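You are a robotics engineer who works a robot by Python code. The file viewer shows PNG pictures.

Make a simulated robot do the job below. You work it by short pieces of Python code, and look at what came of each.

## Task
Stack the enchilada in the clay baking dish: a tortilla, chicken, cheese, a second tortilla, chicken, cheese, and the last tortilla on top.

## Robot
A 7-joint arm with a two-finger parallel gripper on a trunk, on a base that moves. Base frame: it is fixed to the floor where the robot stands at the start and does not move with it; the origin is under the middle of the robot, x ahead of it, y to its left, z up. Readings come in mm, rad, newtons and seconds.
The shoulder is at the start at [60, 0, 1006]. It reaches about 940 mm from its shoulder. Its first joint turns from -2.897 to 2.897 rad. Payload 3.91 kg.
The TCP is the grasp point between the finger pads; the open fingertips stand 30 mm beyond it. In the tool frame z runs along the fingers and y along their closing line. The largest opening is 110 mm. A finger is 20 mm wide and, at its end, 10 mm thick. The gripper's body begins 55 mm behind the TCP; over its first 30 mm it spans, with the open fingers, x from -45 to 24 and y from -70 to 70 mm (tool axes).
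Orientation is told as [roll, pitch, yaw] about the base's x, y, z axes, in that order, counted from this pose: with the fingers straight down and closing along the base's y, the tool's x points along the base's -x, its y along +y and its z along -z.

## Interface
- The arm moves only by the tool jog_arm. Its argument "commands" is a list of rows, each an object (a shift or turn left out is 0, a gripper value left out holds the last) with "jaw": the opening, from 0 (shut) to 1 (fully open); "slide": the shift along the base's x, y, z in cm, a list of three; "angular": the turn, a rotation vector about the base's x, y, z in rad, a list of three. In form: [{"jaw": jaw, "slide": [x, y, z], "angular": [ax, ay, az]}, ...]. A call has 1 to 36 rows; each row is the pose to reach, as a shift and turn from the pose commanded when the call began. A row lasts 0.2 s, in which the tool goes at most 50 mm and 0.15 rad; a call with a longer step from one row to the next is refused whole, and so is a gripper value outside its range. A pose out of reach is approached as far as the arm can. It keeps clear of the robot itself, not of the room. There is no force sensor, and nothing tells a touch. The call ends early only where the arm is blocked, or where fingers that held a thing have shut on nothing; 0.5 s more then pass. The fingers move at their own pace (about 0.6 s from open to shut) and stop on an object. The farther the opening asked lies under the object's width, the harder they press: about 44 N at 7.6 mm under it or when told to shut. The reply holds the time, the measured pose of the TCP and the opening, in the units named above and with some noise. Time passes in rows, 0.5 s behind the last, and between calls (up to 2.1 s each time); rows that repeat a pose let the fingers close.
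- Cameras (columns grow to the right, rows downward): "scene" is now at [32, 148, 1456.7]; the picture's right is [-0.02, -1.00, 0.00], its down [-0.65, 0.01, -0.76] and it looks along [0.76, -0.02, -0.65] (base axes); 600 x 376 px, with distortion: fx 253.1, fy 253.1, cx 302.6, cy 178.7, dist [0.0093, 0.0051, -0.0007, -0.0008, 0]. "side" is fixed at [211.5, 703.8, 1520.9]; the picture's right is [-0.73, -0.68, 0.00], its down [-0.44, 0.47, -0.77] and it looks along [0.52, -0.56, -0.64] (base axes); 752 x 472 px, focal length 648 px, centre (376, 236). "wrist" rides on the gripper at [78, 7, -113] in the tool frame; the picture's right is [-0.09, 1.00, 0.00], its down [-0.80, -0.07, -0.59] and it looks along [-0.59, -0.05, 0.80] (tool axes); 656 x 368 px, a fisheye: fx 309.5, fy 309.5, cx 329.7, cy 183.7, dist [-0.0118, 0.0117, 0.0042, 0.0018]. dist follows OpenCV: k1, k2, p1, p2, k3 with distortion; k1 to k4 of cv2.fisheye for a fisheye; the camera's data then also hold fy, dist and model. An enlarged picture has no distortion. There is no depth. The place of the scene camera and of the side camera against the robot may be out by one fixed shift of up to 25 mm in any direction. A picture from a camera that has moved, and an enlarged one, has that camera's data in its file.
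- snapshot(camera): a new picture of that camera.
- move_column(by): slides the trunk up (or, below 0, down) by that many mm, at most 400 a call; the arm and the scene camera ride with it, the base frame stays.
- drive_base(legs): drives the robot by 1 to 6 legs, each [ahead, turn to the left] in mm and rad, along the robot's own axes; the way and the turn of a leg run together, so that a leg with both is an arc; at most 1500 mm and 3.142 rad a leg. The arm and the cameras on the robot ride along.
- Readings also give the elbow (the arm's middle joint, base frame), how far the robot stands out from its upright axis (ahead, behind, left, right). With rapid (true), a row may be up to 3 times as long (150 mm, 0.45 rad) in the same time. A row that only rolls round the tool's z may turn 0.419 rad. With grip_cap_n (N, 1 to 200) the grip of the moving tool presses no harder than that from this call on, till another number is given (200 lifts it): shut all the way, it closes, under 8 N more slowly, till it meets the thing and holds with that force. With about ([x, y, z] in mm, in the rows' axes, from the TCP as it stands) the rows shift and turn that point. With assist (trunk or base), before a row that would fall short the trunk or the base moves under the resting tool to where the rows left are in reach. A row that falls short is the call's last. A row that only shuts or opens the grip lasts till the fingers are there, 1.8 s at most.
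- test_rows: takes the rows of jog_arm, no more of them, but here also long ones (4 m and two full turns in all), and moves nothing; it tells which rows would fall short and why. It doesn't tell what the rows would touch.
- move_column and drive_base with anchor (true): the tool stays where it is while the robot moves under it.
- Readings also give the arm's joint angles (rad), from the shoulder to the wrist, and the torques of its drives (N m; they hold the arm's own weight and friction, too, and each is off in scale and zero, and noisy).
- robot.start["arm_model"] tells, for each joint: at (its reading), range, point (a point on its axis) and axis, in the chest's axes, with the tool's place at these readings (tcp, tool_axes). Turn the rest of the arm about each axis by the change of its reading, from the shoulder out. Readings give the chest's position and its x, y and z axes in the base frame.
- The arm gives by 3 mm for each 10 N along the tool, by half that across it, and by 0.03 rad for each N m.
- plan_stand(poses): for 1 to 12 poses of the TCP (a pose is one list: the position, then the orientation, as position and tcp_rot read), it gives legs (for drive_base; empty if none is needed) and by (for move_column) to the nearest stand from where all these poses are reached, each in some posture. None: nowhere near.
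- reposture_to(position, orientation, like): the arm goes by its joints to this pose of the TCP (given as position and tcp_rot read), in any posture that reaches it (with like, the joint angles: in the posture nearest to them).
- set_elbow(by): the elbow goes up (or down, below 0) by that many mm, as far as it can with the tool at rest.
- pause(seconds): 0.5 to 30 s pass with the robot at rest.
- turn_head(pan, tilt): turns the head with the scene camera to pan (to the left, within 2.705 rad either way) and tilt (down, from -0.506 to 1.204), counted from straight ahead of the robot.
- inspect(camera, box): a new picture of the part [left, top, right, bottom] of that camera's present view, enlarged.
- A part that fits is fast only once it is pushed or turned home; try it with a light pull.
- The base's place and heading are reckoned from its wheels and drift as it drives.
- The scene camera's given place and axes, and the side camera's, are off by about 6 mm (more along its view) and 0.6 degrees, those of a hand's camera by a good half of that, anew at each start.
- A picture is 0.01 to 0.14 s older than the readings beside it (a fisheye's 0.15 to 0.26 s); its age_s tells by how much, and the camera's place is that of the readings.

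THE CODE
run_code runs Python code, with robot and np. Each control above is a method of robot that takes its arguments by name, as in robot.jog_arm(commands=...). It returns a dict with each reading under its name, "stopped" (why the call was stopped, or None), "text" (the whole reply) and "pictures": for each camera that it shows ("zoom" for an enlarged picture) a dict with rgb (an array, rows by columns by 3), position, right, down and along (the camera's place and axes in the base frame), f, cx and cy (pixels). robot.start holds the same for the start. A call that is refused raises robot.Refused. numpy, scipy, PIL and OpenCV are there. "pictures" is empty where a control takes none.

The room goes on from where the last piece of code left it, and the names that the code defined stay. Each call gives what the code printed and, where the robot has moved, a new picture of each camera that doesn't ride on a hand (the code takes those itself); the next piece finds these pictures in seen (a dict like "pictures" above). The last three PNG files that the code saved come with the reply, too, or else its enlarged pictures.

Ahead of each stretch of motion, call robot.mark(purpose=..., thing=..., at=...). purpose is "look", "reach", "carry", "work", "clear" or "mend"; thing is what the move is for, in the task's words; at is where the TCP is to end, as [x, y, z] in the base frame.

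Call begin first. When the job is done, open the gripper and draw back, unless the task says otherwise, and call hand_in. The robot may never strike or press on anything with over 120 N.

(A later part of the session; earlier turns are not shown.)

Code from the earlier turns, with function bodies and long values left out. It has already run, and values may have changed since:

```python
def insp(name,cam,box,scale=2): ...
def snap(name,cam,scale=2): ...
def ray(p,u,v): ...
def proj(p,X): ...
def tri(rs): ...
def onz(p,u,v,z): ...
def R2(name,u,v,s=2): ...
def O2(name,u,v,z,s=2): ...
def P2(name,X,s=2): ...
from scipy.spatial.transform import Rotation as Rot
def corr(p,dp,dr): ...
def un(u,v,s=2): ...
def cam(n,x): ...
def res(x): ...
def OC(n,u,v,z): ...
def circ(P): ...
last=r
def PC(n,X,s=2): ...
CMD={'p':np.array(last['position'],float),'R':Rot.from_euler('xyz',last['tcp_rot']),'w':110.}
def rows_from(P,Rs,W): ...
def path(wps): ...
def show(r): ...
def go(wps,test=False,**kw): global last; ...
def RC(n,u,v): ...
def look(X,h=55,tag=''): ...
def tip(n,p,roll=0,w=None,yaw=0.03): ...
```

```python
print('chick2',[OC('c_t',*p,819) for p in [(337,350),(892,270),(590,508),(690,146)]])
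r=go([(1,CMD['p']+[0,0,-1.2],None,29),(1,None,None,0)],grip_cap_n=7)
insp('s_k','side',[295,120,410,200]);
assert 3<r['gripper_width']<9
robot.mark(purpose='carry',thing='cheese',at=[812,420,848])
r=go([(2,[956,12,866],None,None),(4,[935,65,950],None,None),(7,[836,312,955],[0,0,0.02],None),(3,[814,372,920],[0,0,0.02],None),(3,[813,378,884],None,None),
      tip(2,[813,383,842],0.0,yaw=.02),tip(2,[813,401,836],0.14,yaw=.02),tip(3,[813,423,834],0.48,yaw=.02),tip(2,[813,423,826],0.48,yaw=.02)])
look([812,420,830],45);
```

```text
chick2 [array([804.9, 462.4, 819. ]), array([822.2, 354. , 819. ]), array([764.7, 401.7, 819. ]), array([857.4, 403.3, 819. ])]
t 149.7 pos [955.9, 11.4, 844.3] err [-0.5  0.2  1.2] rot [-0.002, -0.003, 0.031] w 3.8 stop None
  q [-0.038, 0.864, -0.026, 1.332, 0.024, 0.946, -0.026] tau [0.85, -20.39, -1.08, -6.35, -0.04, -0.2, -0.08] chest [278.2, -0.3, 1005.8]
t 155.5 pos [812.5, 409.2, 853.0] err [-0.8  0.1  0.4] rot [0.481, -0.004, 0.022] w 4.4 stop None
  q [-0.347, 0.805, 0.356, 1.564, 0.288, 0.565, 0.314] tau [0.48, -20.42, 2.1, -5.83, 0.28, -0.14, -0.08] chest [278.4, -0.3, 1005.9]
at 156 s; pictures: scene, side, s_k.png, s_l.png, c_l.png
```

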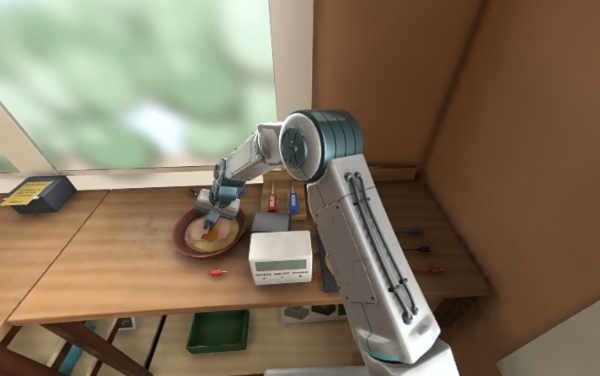

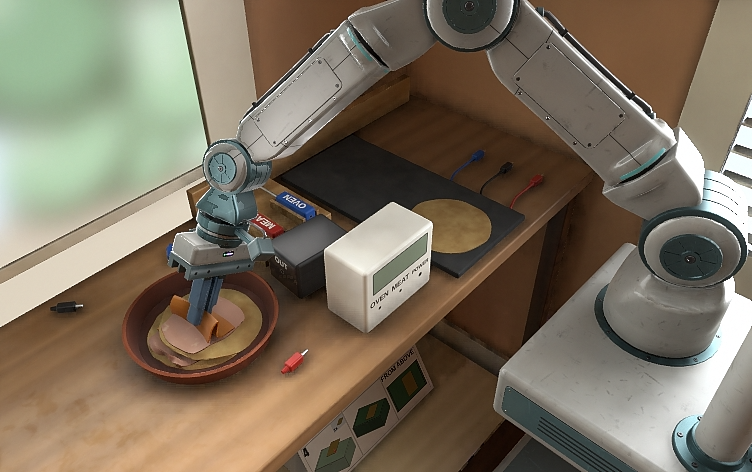

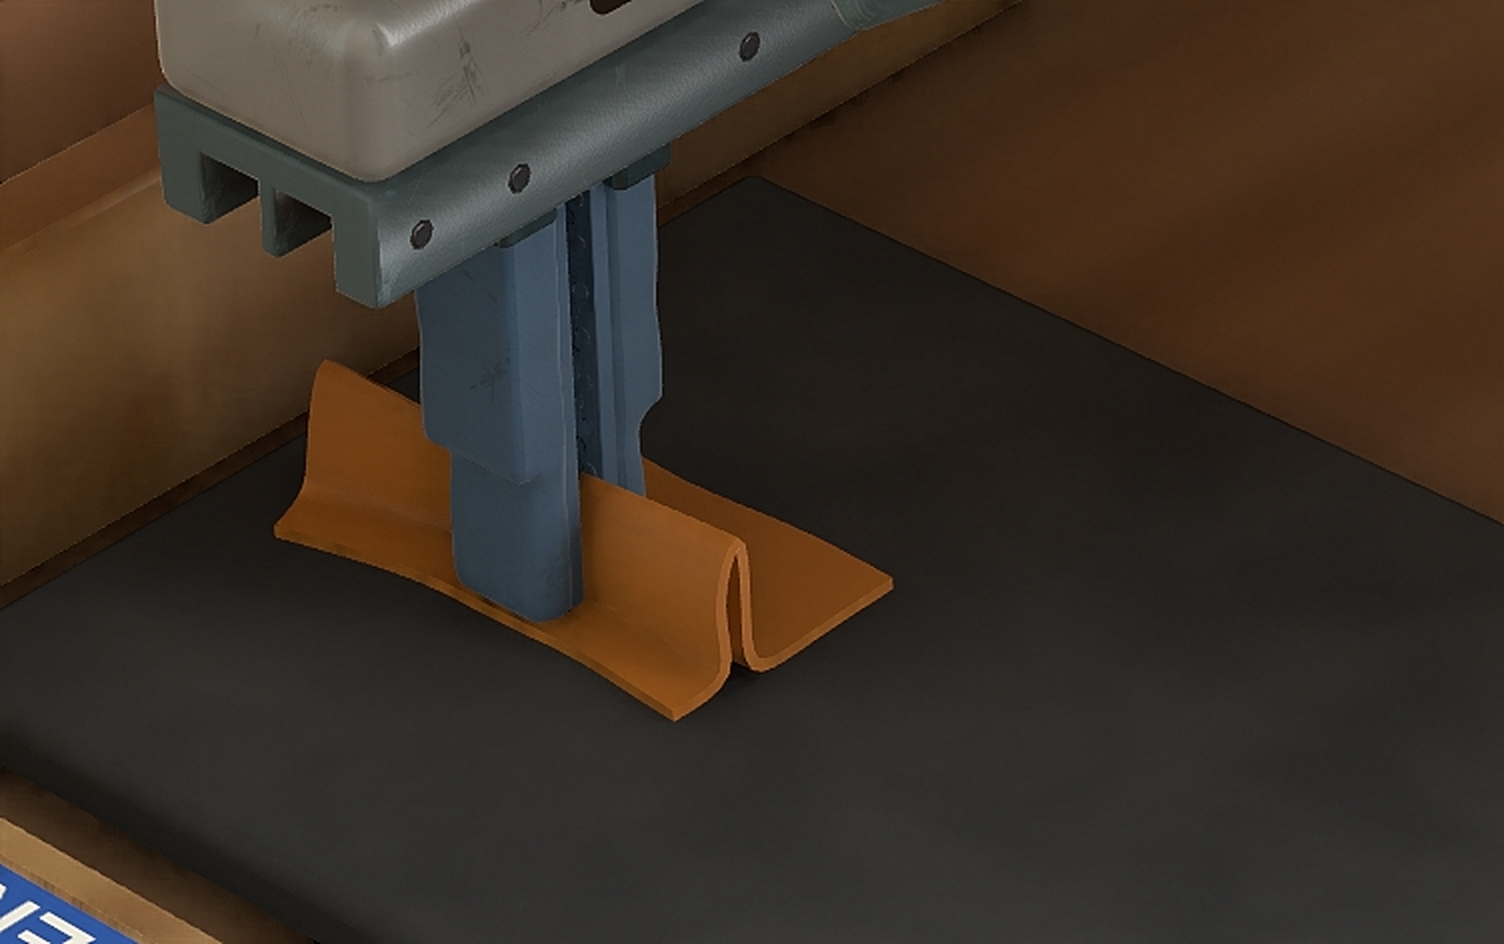

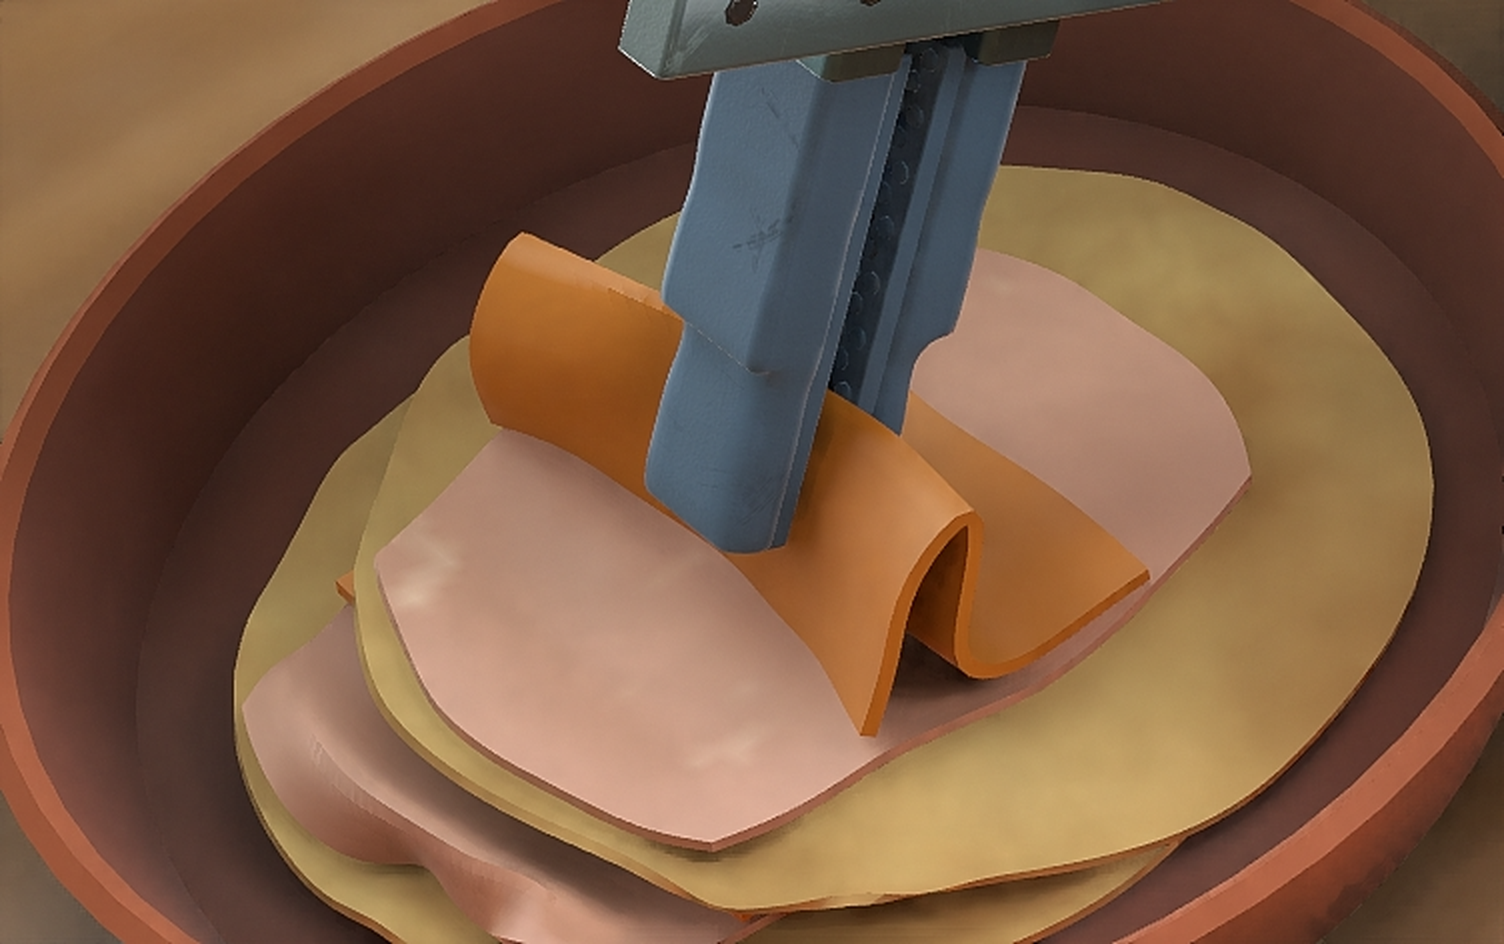

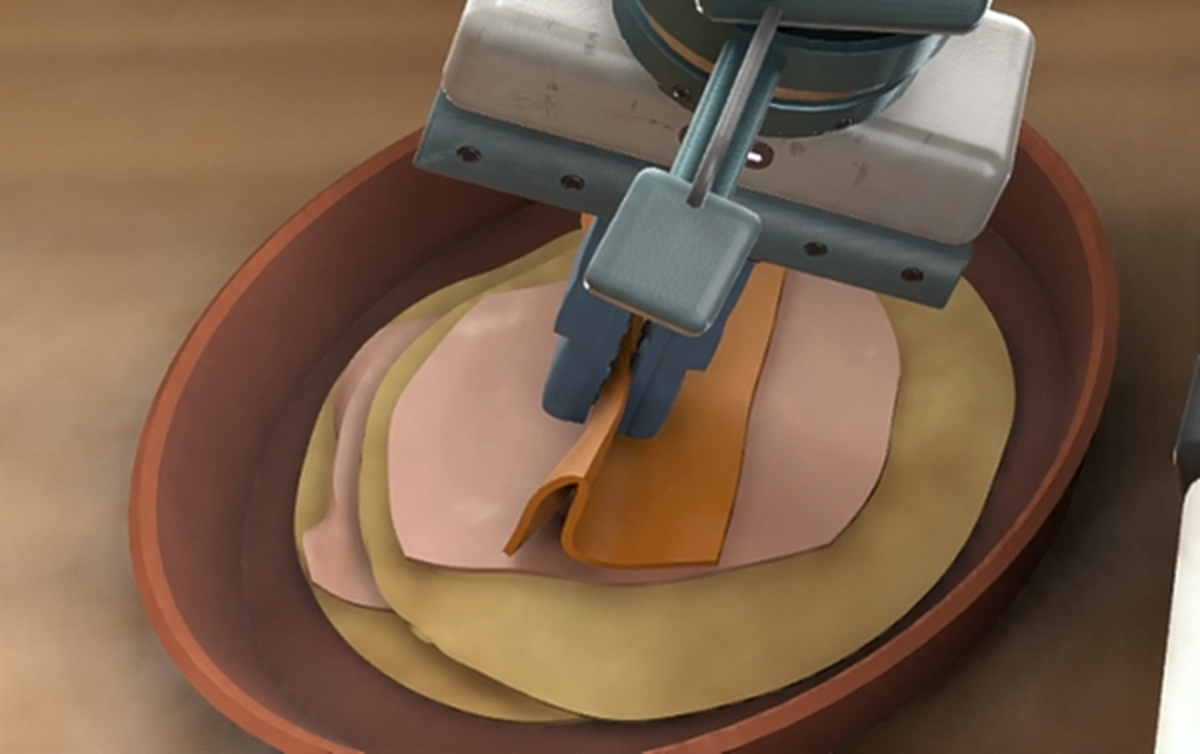

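```python
for p in [(735,565),(670,515),(560,445),(810,650)]:
    o,d=RC('s_l',*p); print([o+d*(z-o[2])/d[2] for z in (824,821,818)])
r=go([tip(3,[813,425,834],0.66,yaw=.02)])
look([812,420,830],36);
```

```text
[array([806.9, 428.1, 824. ]), array([809.6, 426.9, 821. ]), array([812.2, 425.6, 818. ])]
[array([820.8, 428.8, 824. ]), array([823.5, 427.6, 821. ]), array([826.2, 426.4, 818. ])]
[array([842.4, 431.6, 824. ]), array([845.3, 430.4, 821. ]), array([848.1, 429.1, 818. ])]
[array([787.2, 430.1, 824. ]), array([789.8, 428.9, 821. ]), array([792.4, 427.7, 818. ])]
t 156.6 pos [813.3, 406.1, 858.4] err [-0.1 -0.5  0.7] rot [0.661, 0.001, 0.022] w 4.4 stop None
  q [-0.148, 0.848, 0.565, 1.637, 0.4, 0.457, 0.12] tau [0.35, -20.22, 4.07, -6.18, 0.48, -0.15, -0.06] chest [278.5, -0.1, 1005.8]
at 157 s; pictures: scene, side, s_l.png, c_l.png
```

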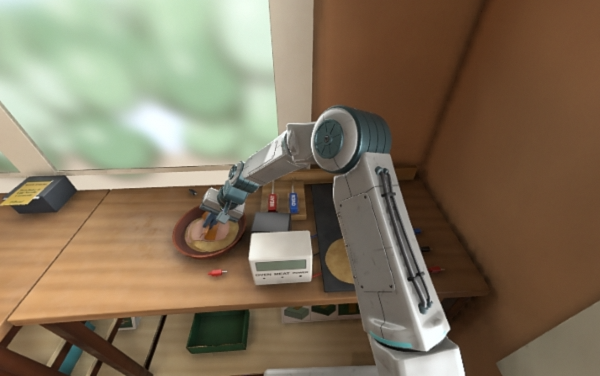

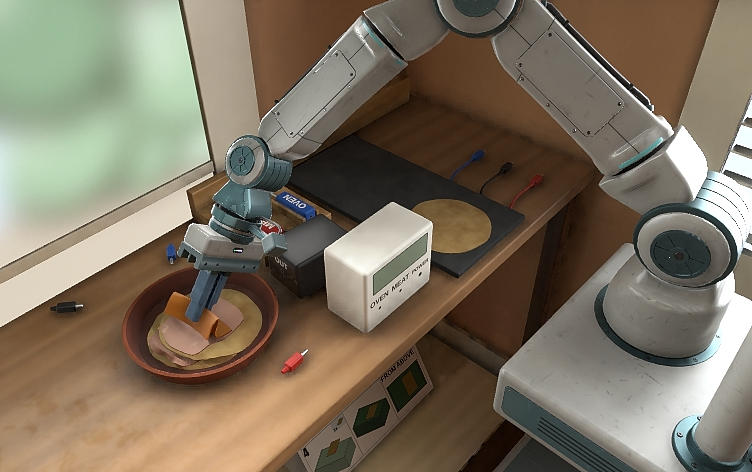

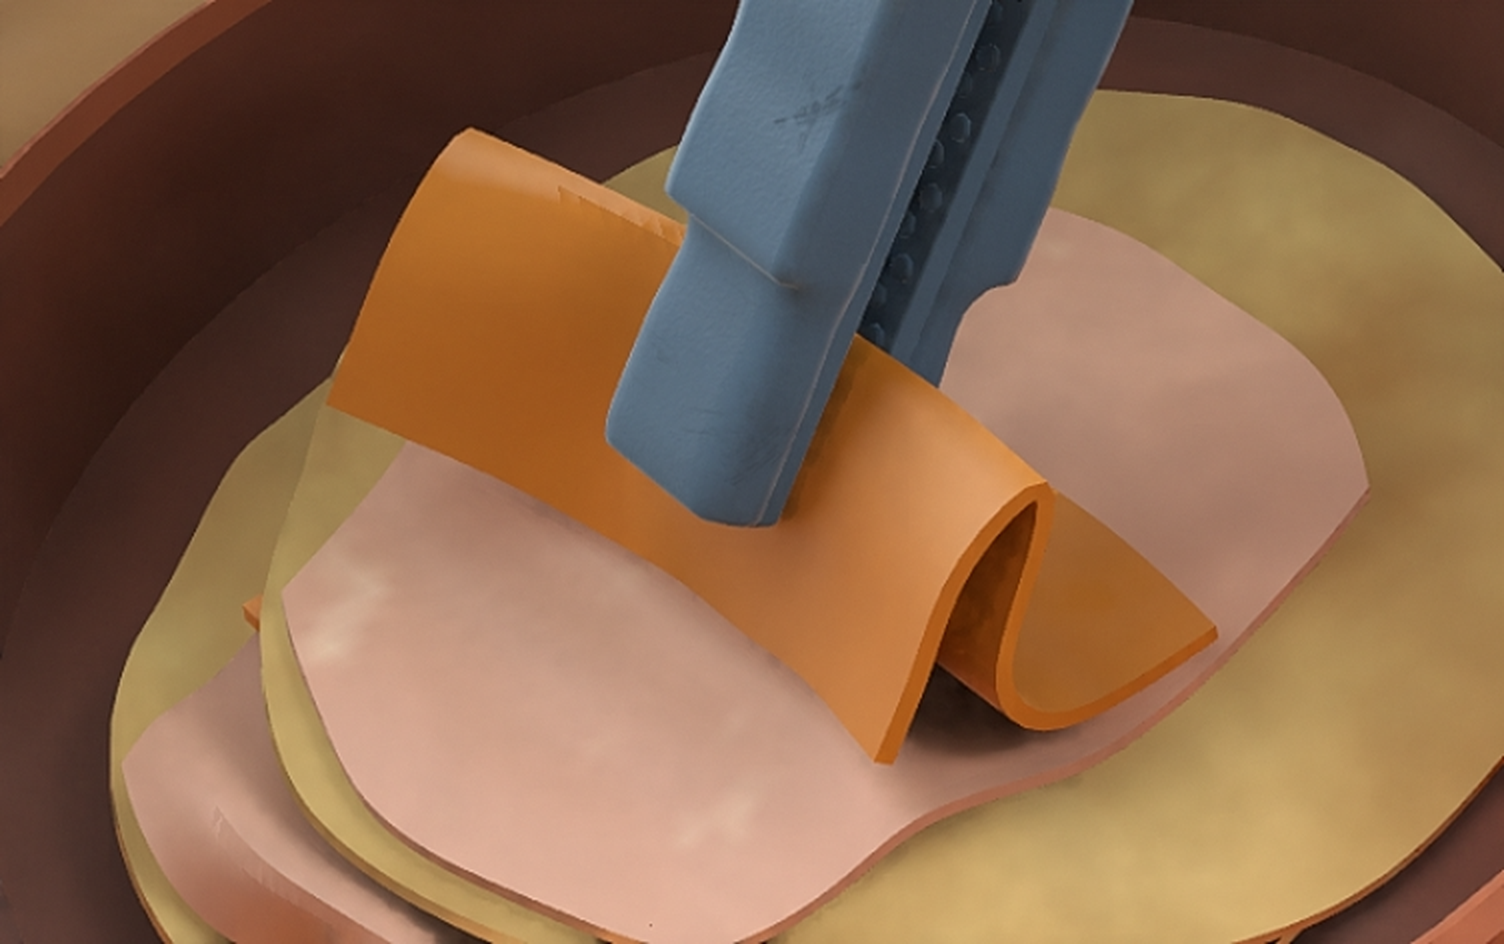

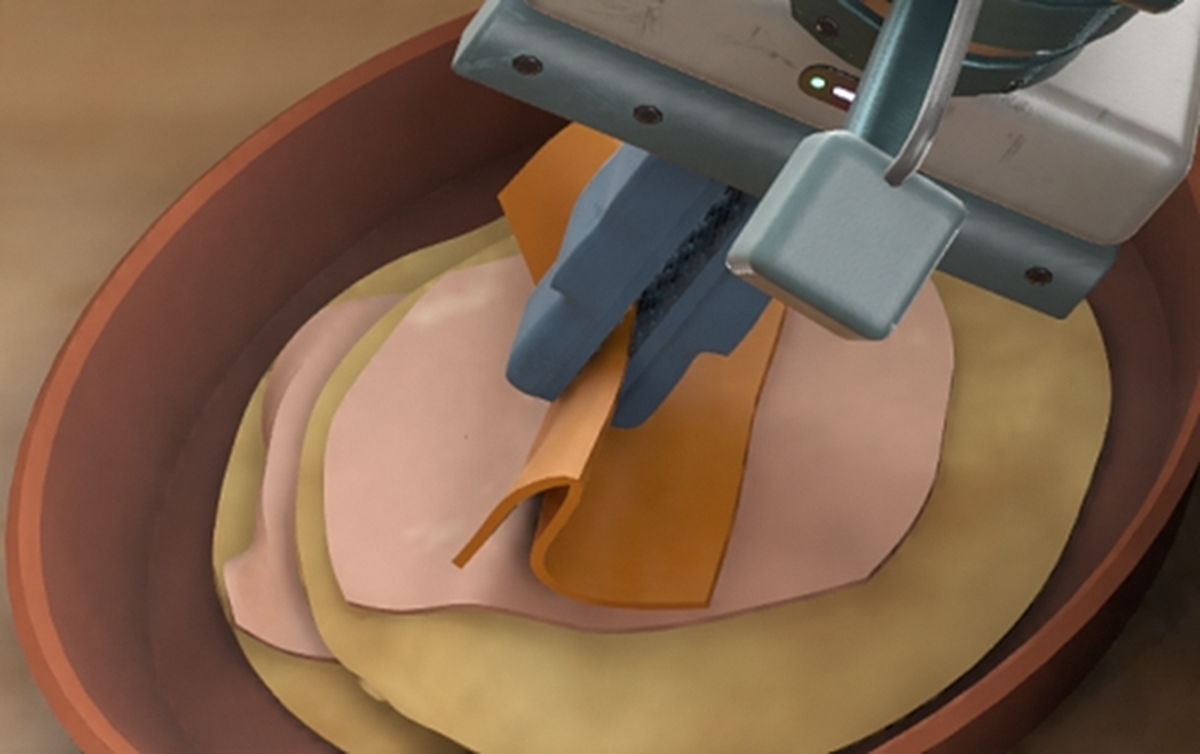

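```python
robot.mark(purpose='carry',thing='cheese',at=[813,418,849])
go([tip(2,[813,424,827],0.62,yaw=.02),tip(3,[813,420,822],0.3,yaw=.02)])
print(last['position'],last['tcp_rot'],CMD['p'])
look([812,415,820],75)
```

```text
t 158.3 pos [812.3, 410.3, 850.9] err [-0.9 -0.8  0.2] rot [0.299, 0.003, 0.022] w 4.4 stop None
  q [-0.524, 0.808, 0.178, 1.466, 0.178, 0.712, 0.483] tau [0.77, -20.62, 0.13, -6.42, 0.03, 0.11, -0.04] chest [278.5, 0.0, 1005.8]
[812.3, 410.3, 850.9] [0.299, 0.003, 0.022] [813.2 411.1 850.7]
at 158 s; pictures: scene, side, s_l.png, c_l.png
```

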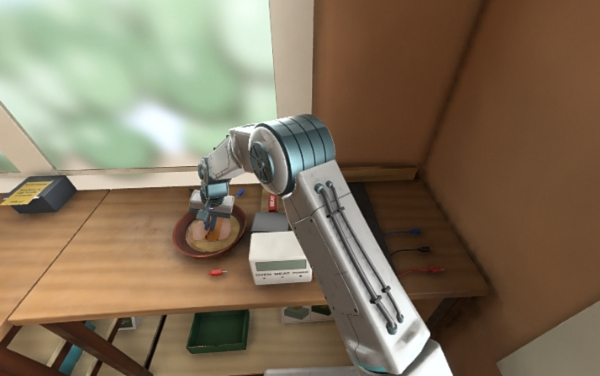

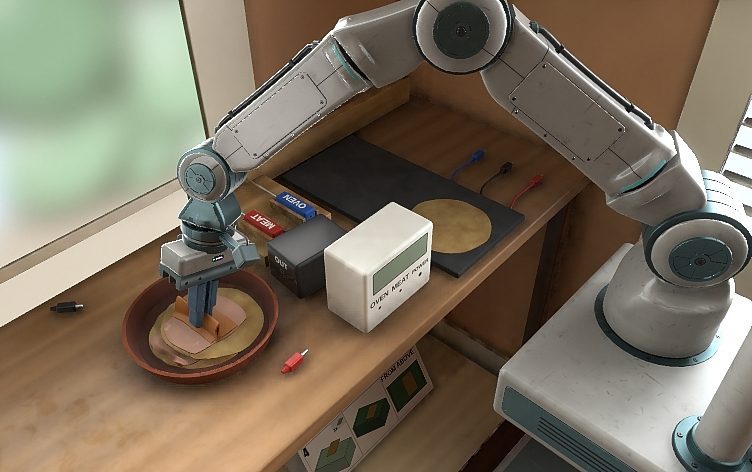

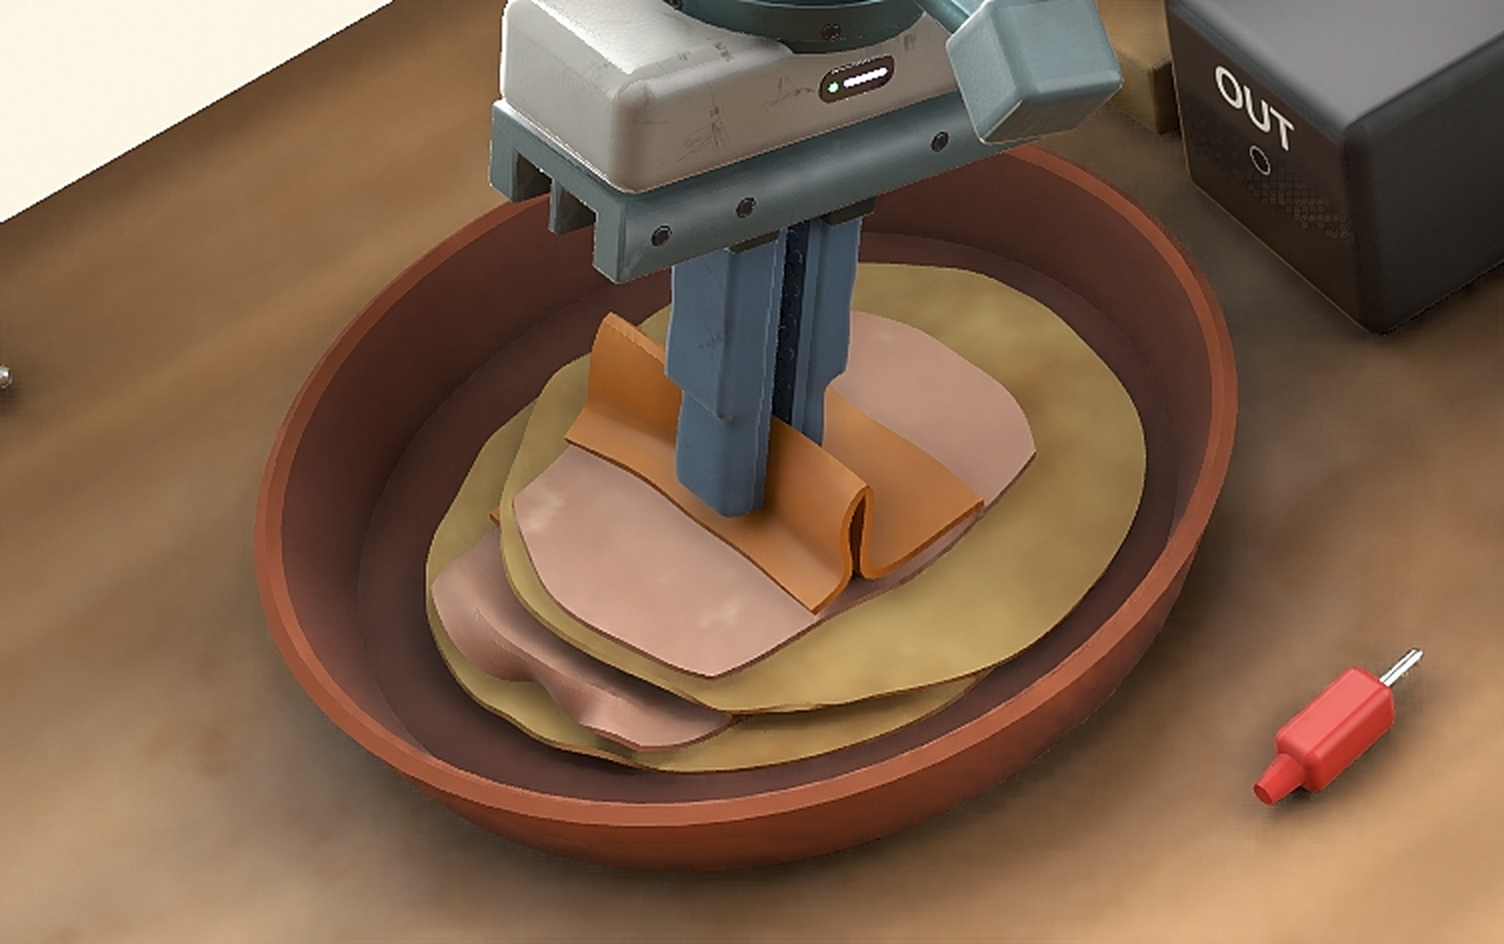

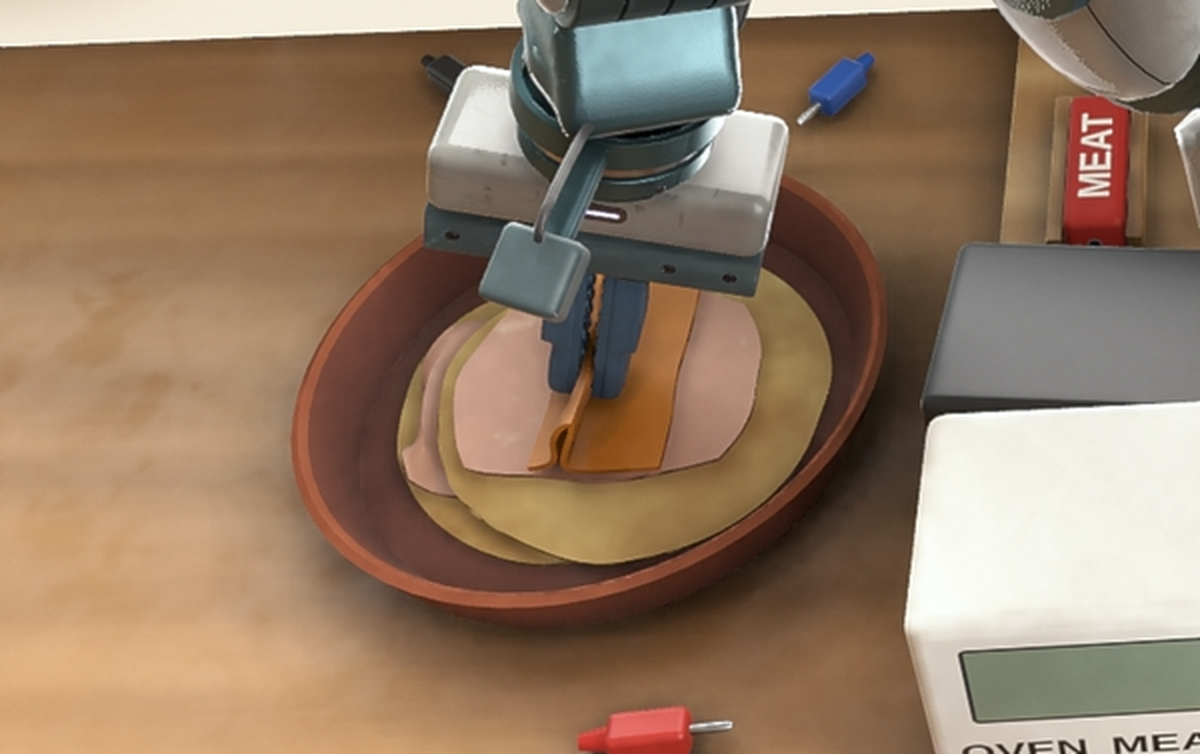

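```python
go([tip(3,[813,419,818.3],0.0,yaw=.02)])
look([812,415,820],75)
```

```text
t 159.4 pos [813.4, 419.2, 849.4] err [0.4 0.2 1.1] rot [-0.003, 0.002, 0.022] w 4.3 stop None
  q [-0.731, 0.897, -0.007, 1.25, 0.005, 1.0, 0.696] tau [1.06, -22.61, -0.92, -6.25, -0.02, 0.07, -0.11] chest [278.5, 0.0, 1005.8]
at 159 s; pictures: scene, side, s_l.png, c_l.png
```

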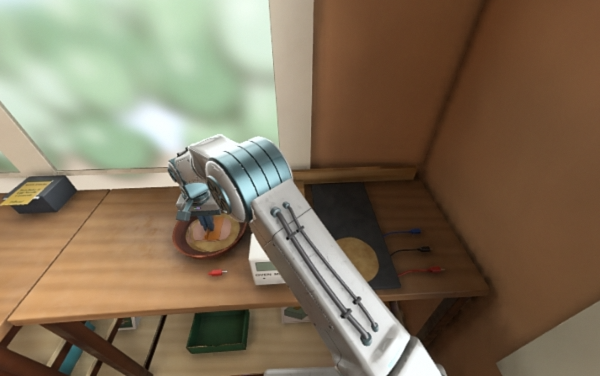

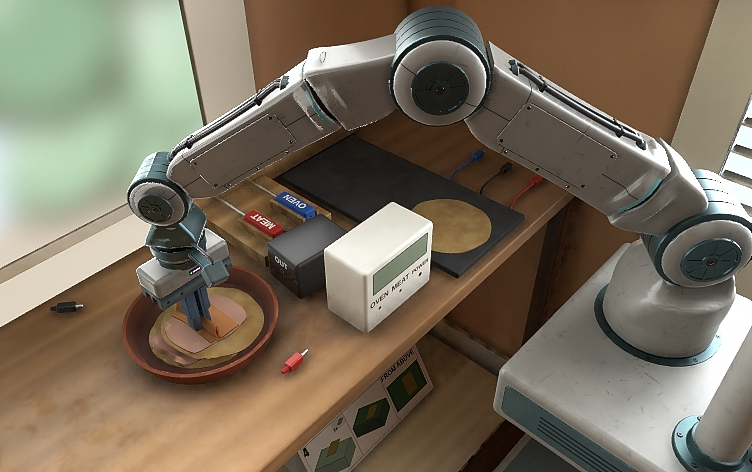

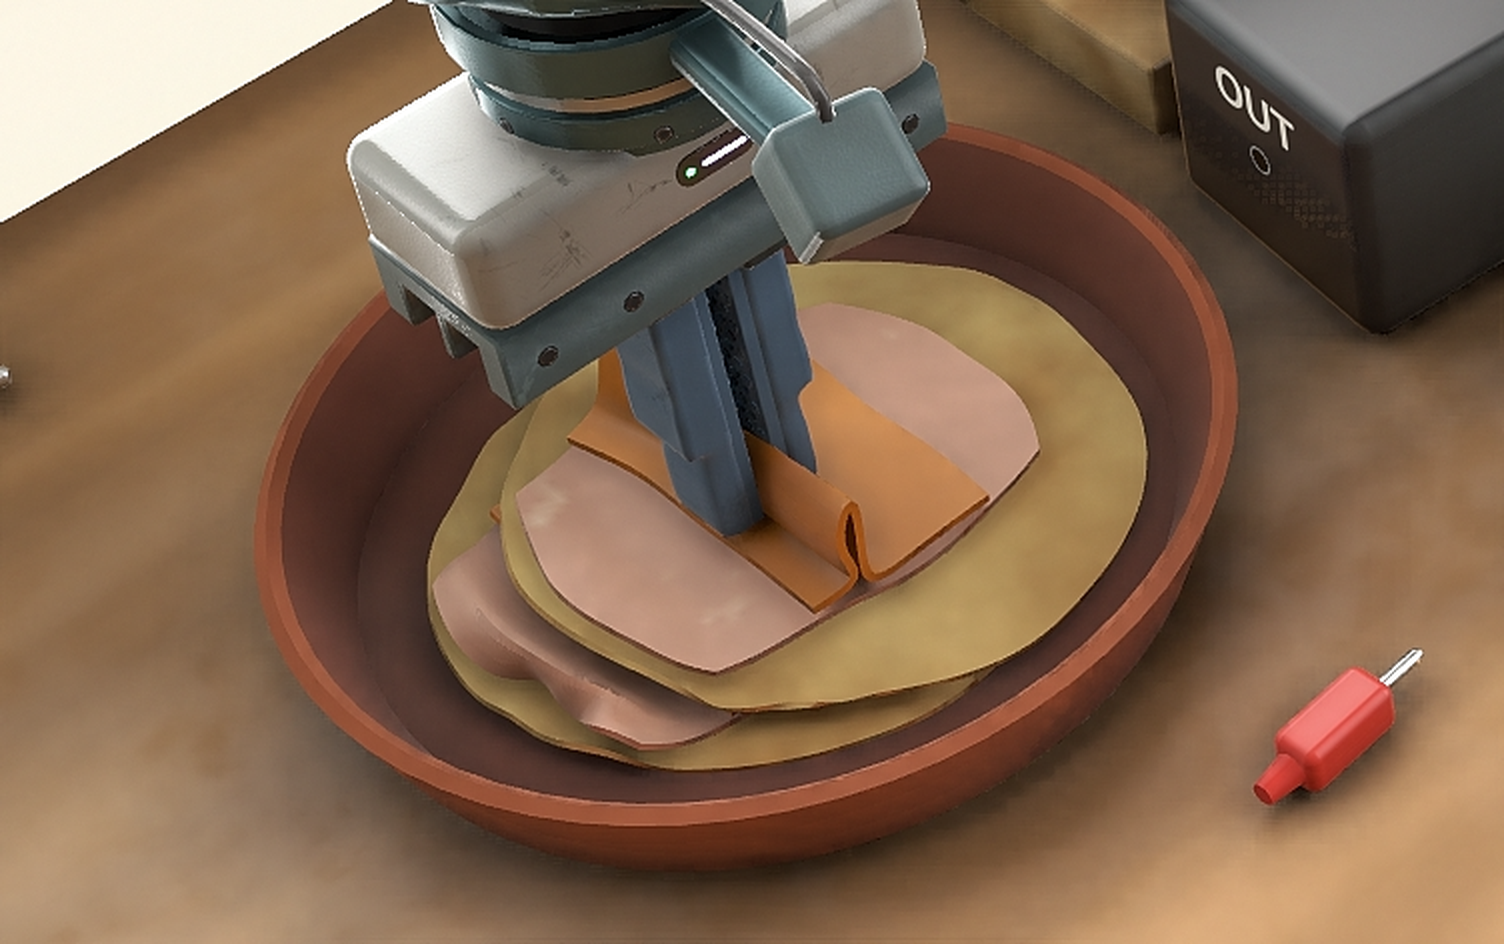

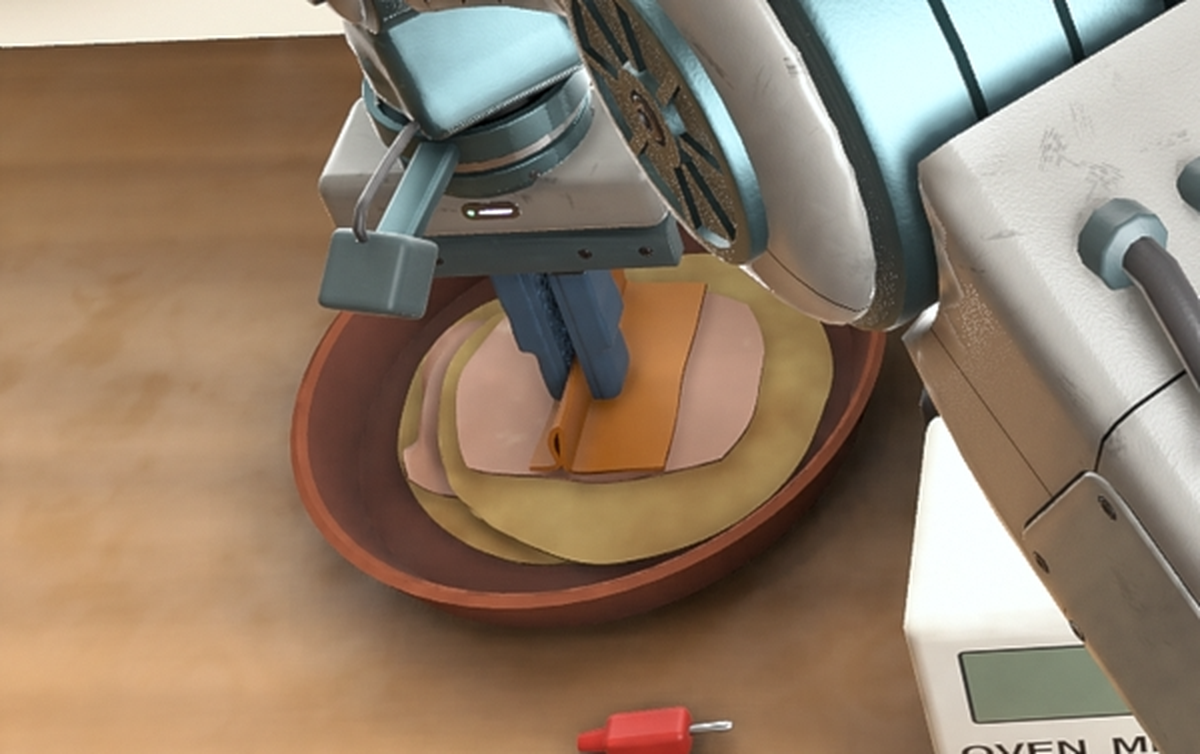

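```python
robot.mark(purpose='work',thing='cheese',at=[813,419.5,847.7])
go([tip(2,[813,419,817.9],0,w=12,yaw=.02),tip(2,[813,419.2,817.8],0,w=25,yaw=.02),tip(2,[813,419.4,817.7],0,w=38,yaw=.02),tip(2,[813,419.5,817.7],0,w=49,yaw=.02)],grip_cap_n=200)
look([812,415,820],75)
```

```text
t 161.3 pos [813.4, 419.1, 848.9] err [ 0.4 -0.4  1.2] rot [-0.003, 0.0, 0.02] w 49.2 stop None
  q [-0.733, 0.897, -0.009, 1.251, 0.005, 0.997, 0.698] tau [-0.04, -21.59, -1.02, -6.56, 0.01, 0.01, -0.02] chest [278.4, -0.3, 1005.8]
at 161 s; pictures: scene, side, s_l.png, c_l.png
```

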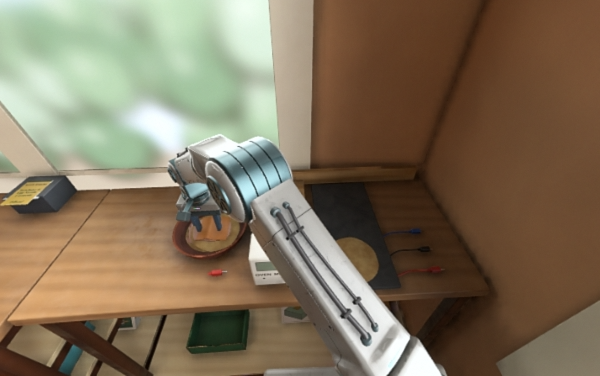

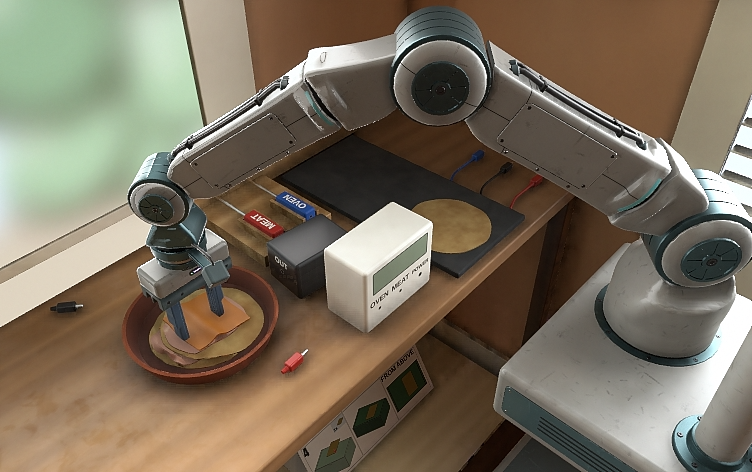

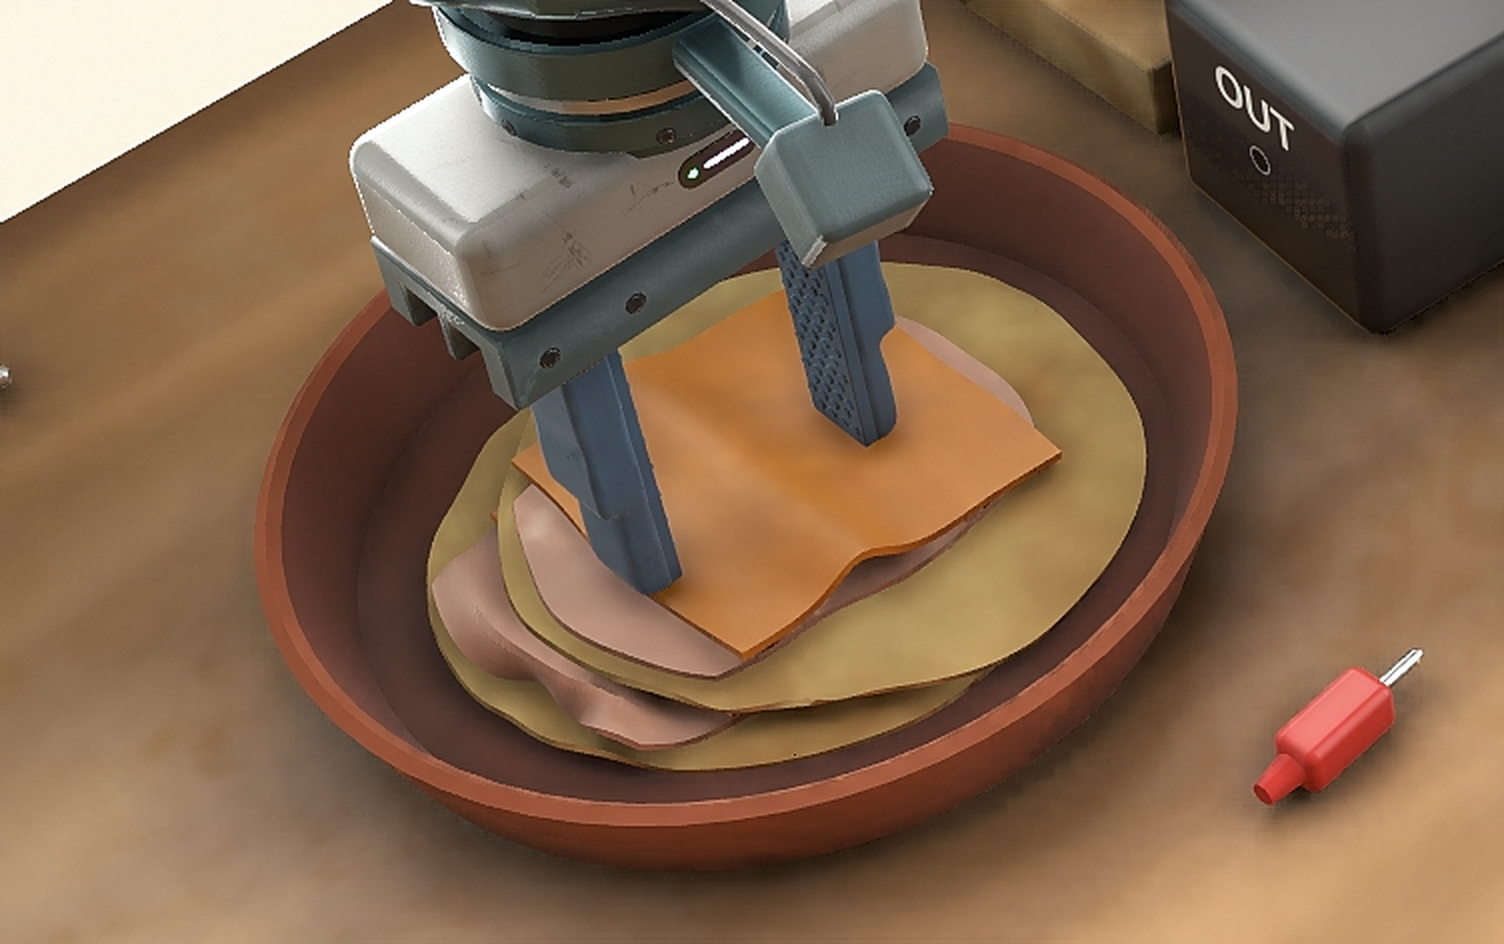

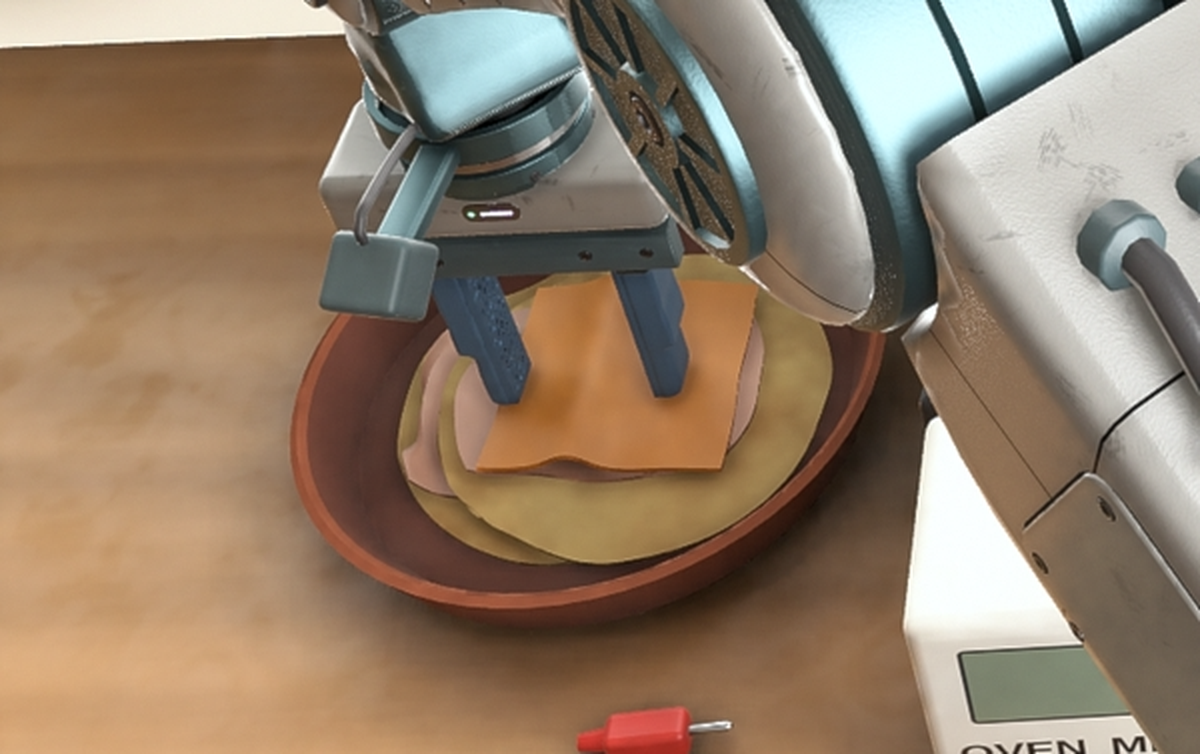

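```python
insp('s_t','side',[390,160,515,260])
```

```text
at 161 s; pictures: s_t.png
```

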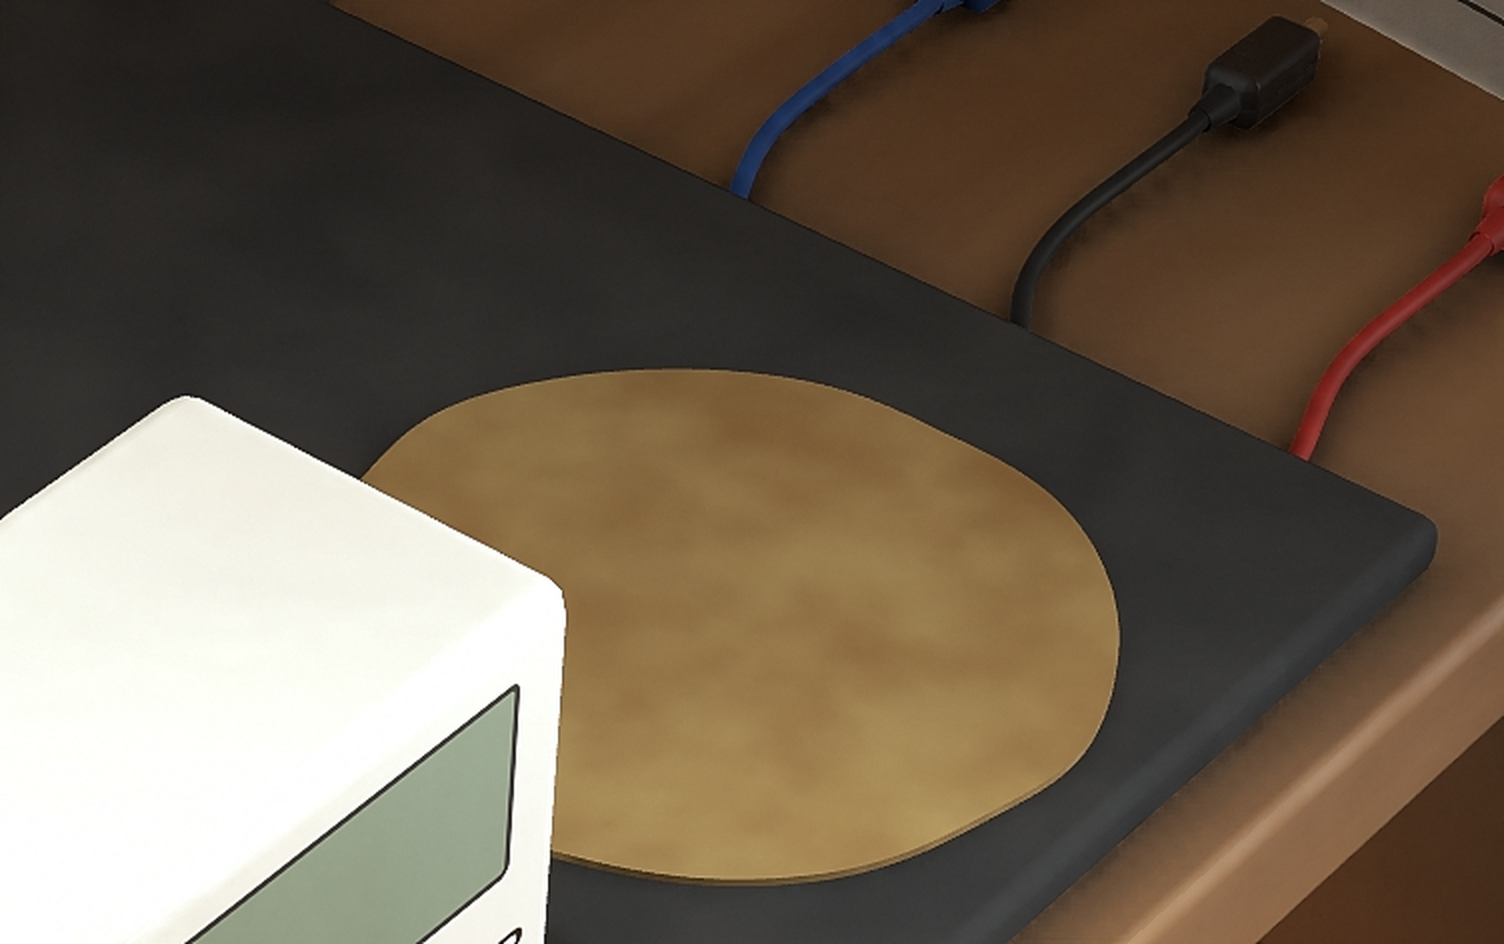

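```python
pts=[(365,477),(440,412),(560,378),(690,369),(830,386),(960,440),(1060,500),(1110,585),(1118,660),(1075,762),(960,828),(860,868),(740,880),(640,871),(556,854)]
P=np.array([OC('s_t',u,v,815) for u,v in pts]);print(np.round(P,1))
A=np.c_[2*P[:,0],2*P[:,1],np.ones(len(P))];b=(P[:,:2]**2).sum(1);s=np.linalg.lstsq(A,b,rcond=None)[0];print(s[:2],np.sqrt(s[2]+s[0]**2+s[1]**2))
```

```text
[[767.6  12.9 815. ]
 [770.3 -11.6 815. ]
 [760.7 -34.9 815. ]
 [744.7 -53.7 815. ]
 [722.4 -67.3 815. ]
 [694.8 -70.4 815. ]
 [670.7 -68.2 815. ]
 [649.6 -54.  815. ]
 [636.2 -37.5 815. ]
 [625.4  -9.5 815. ]
 [629.5  18.1 815. ]
 [635.7  38.1 815. ]
 [648.6  54.4 815. ]
 [662.4  64.1 815. ]
 [675.6  70.4 815. ]]
[697.6   0.6] 72.36635741133574
at 161 s; pictures: none, as the robot has not moved
```

```python
robot.mark(purpose='reach',thing='last tortilla',at=[698,30,842])
Y=[0,0,0.03]
go([(2,[812,419,880],Y,50),(3,[797,340,965],Y,50),(7,[725,85,978],Y,50),(3,[701,33,915],Y,50),(4,[698,30,847],Y,50)],grip_cap_n=200)
look([698,15,820],85)
insp('s_d','side',[140,275,280,378])
```

```text
t 165.6 pos [697.9, 28.4, 847.2] err [-0.1 -1.6  0.2] rot [-0.003, -0.001, 0.031] w 49.4 stop None
  q [-0.188, 0.363, -0.113, 2.313, 0.086, 0.469, -0.031] tau [0.09, -12.07, -1.02, -5.12, 0.05, -0.06, -0.03] chest [278.5, -0.3, 1005.8]
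at 166 s; pictures: scene, side, s_l.png, c_l.png, s_d.png
```

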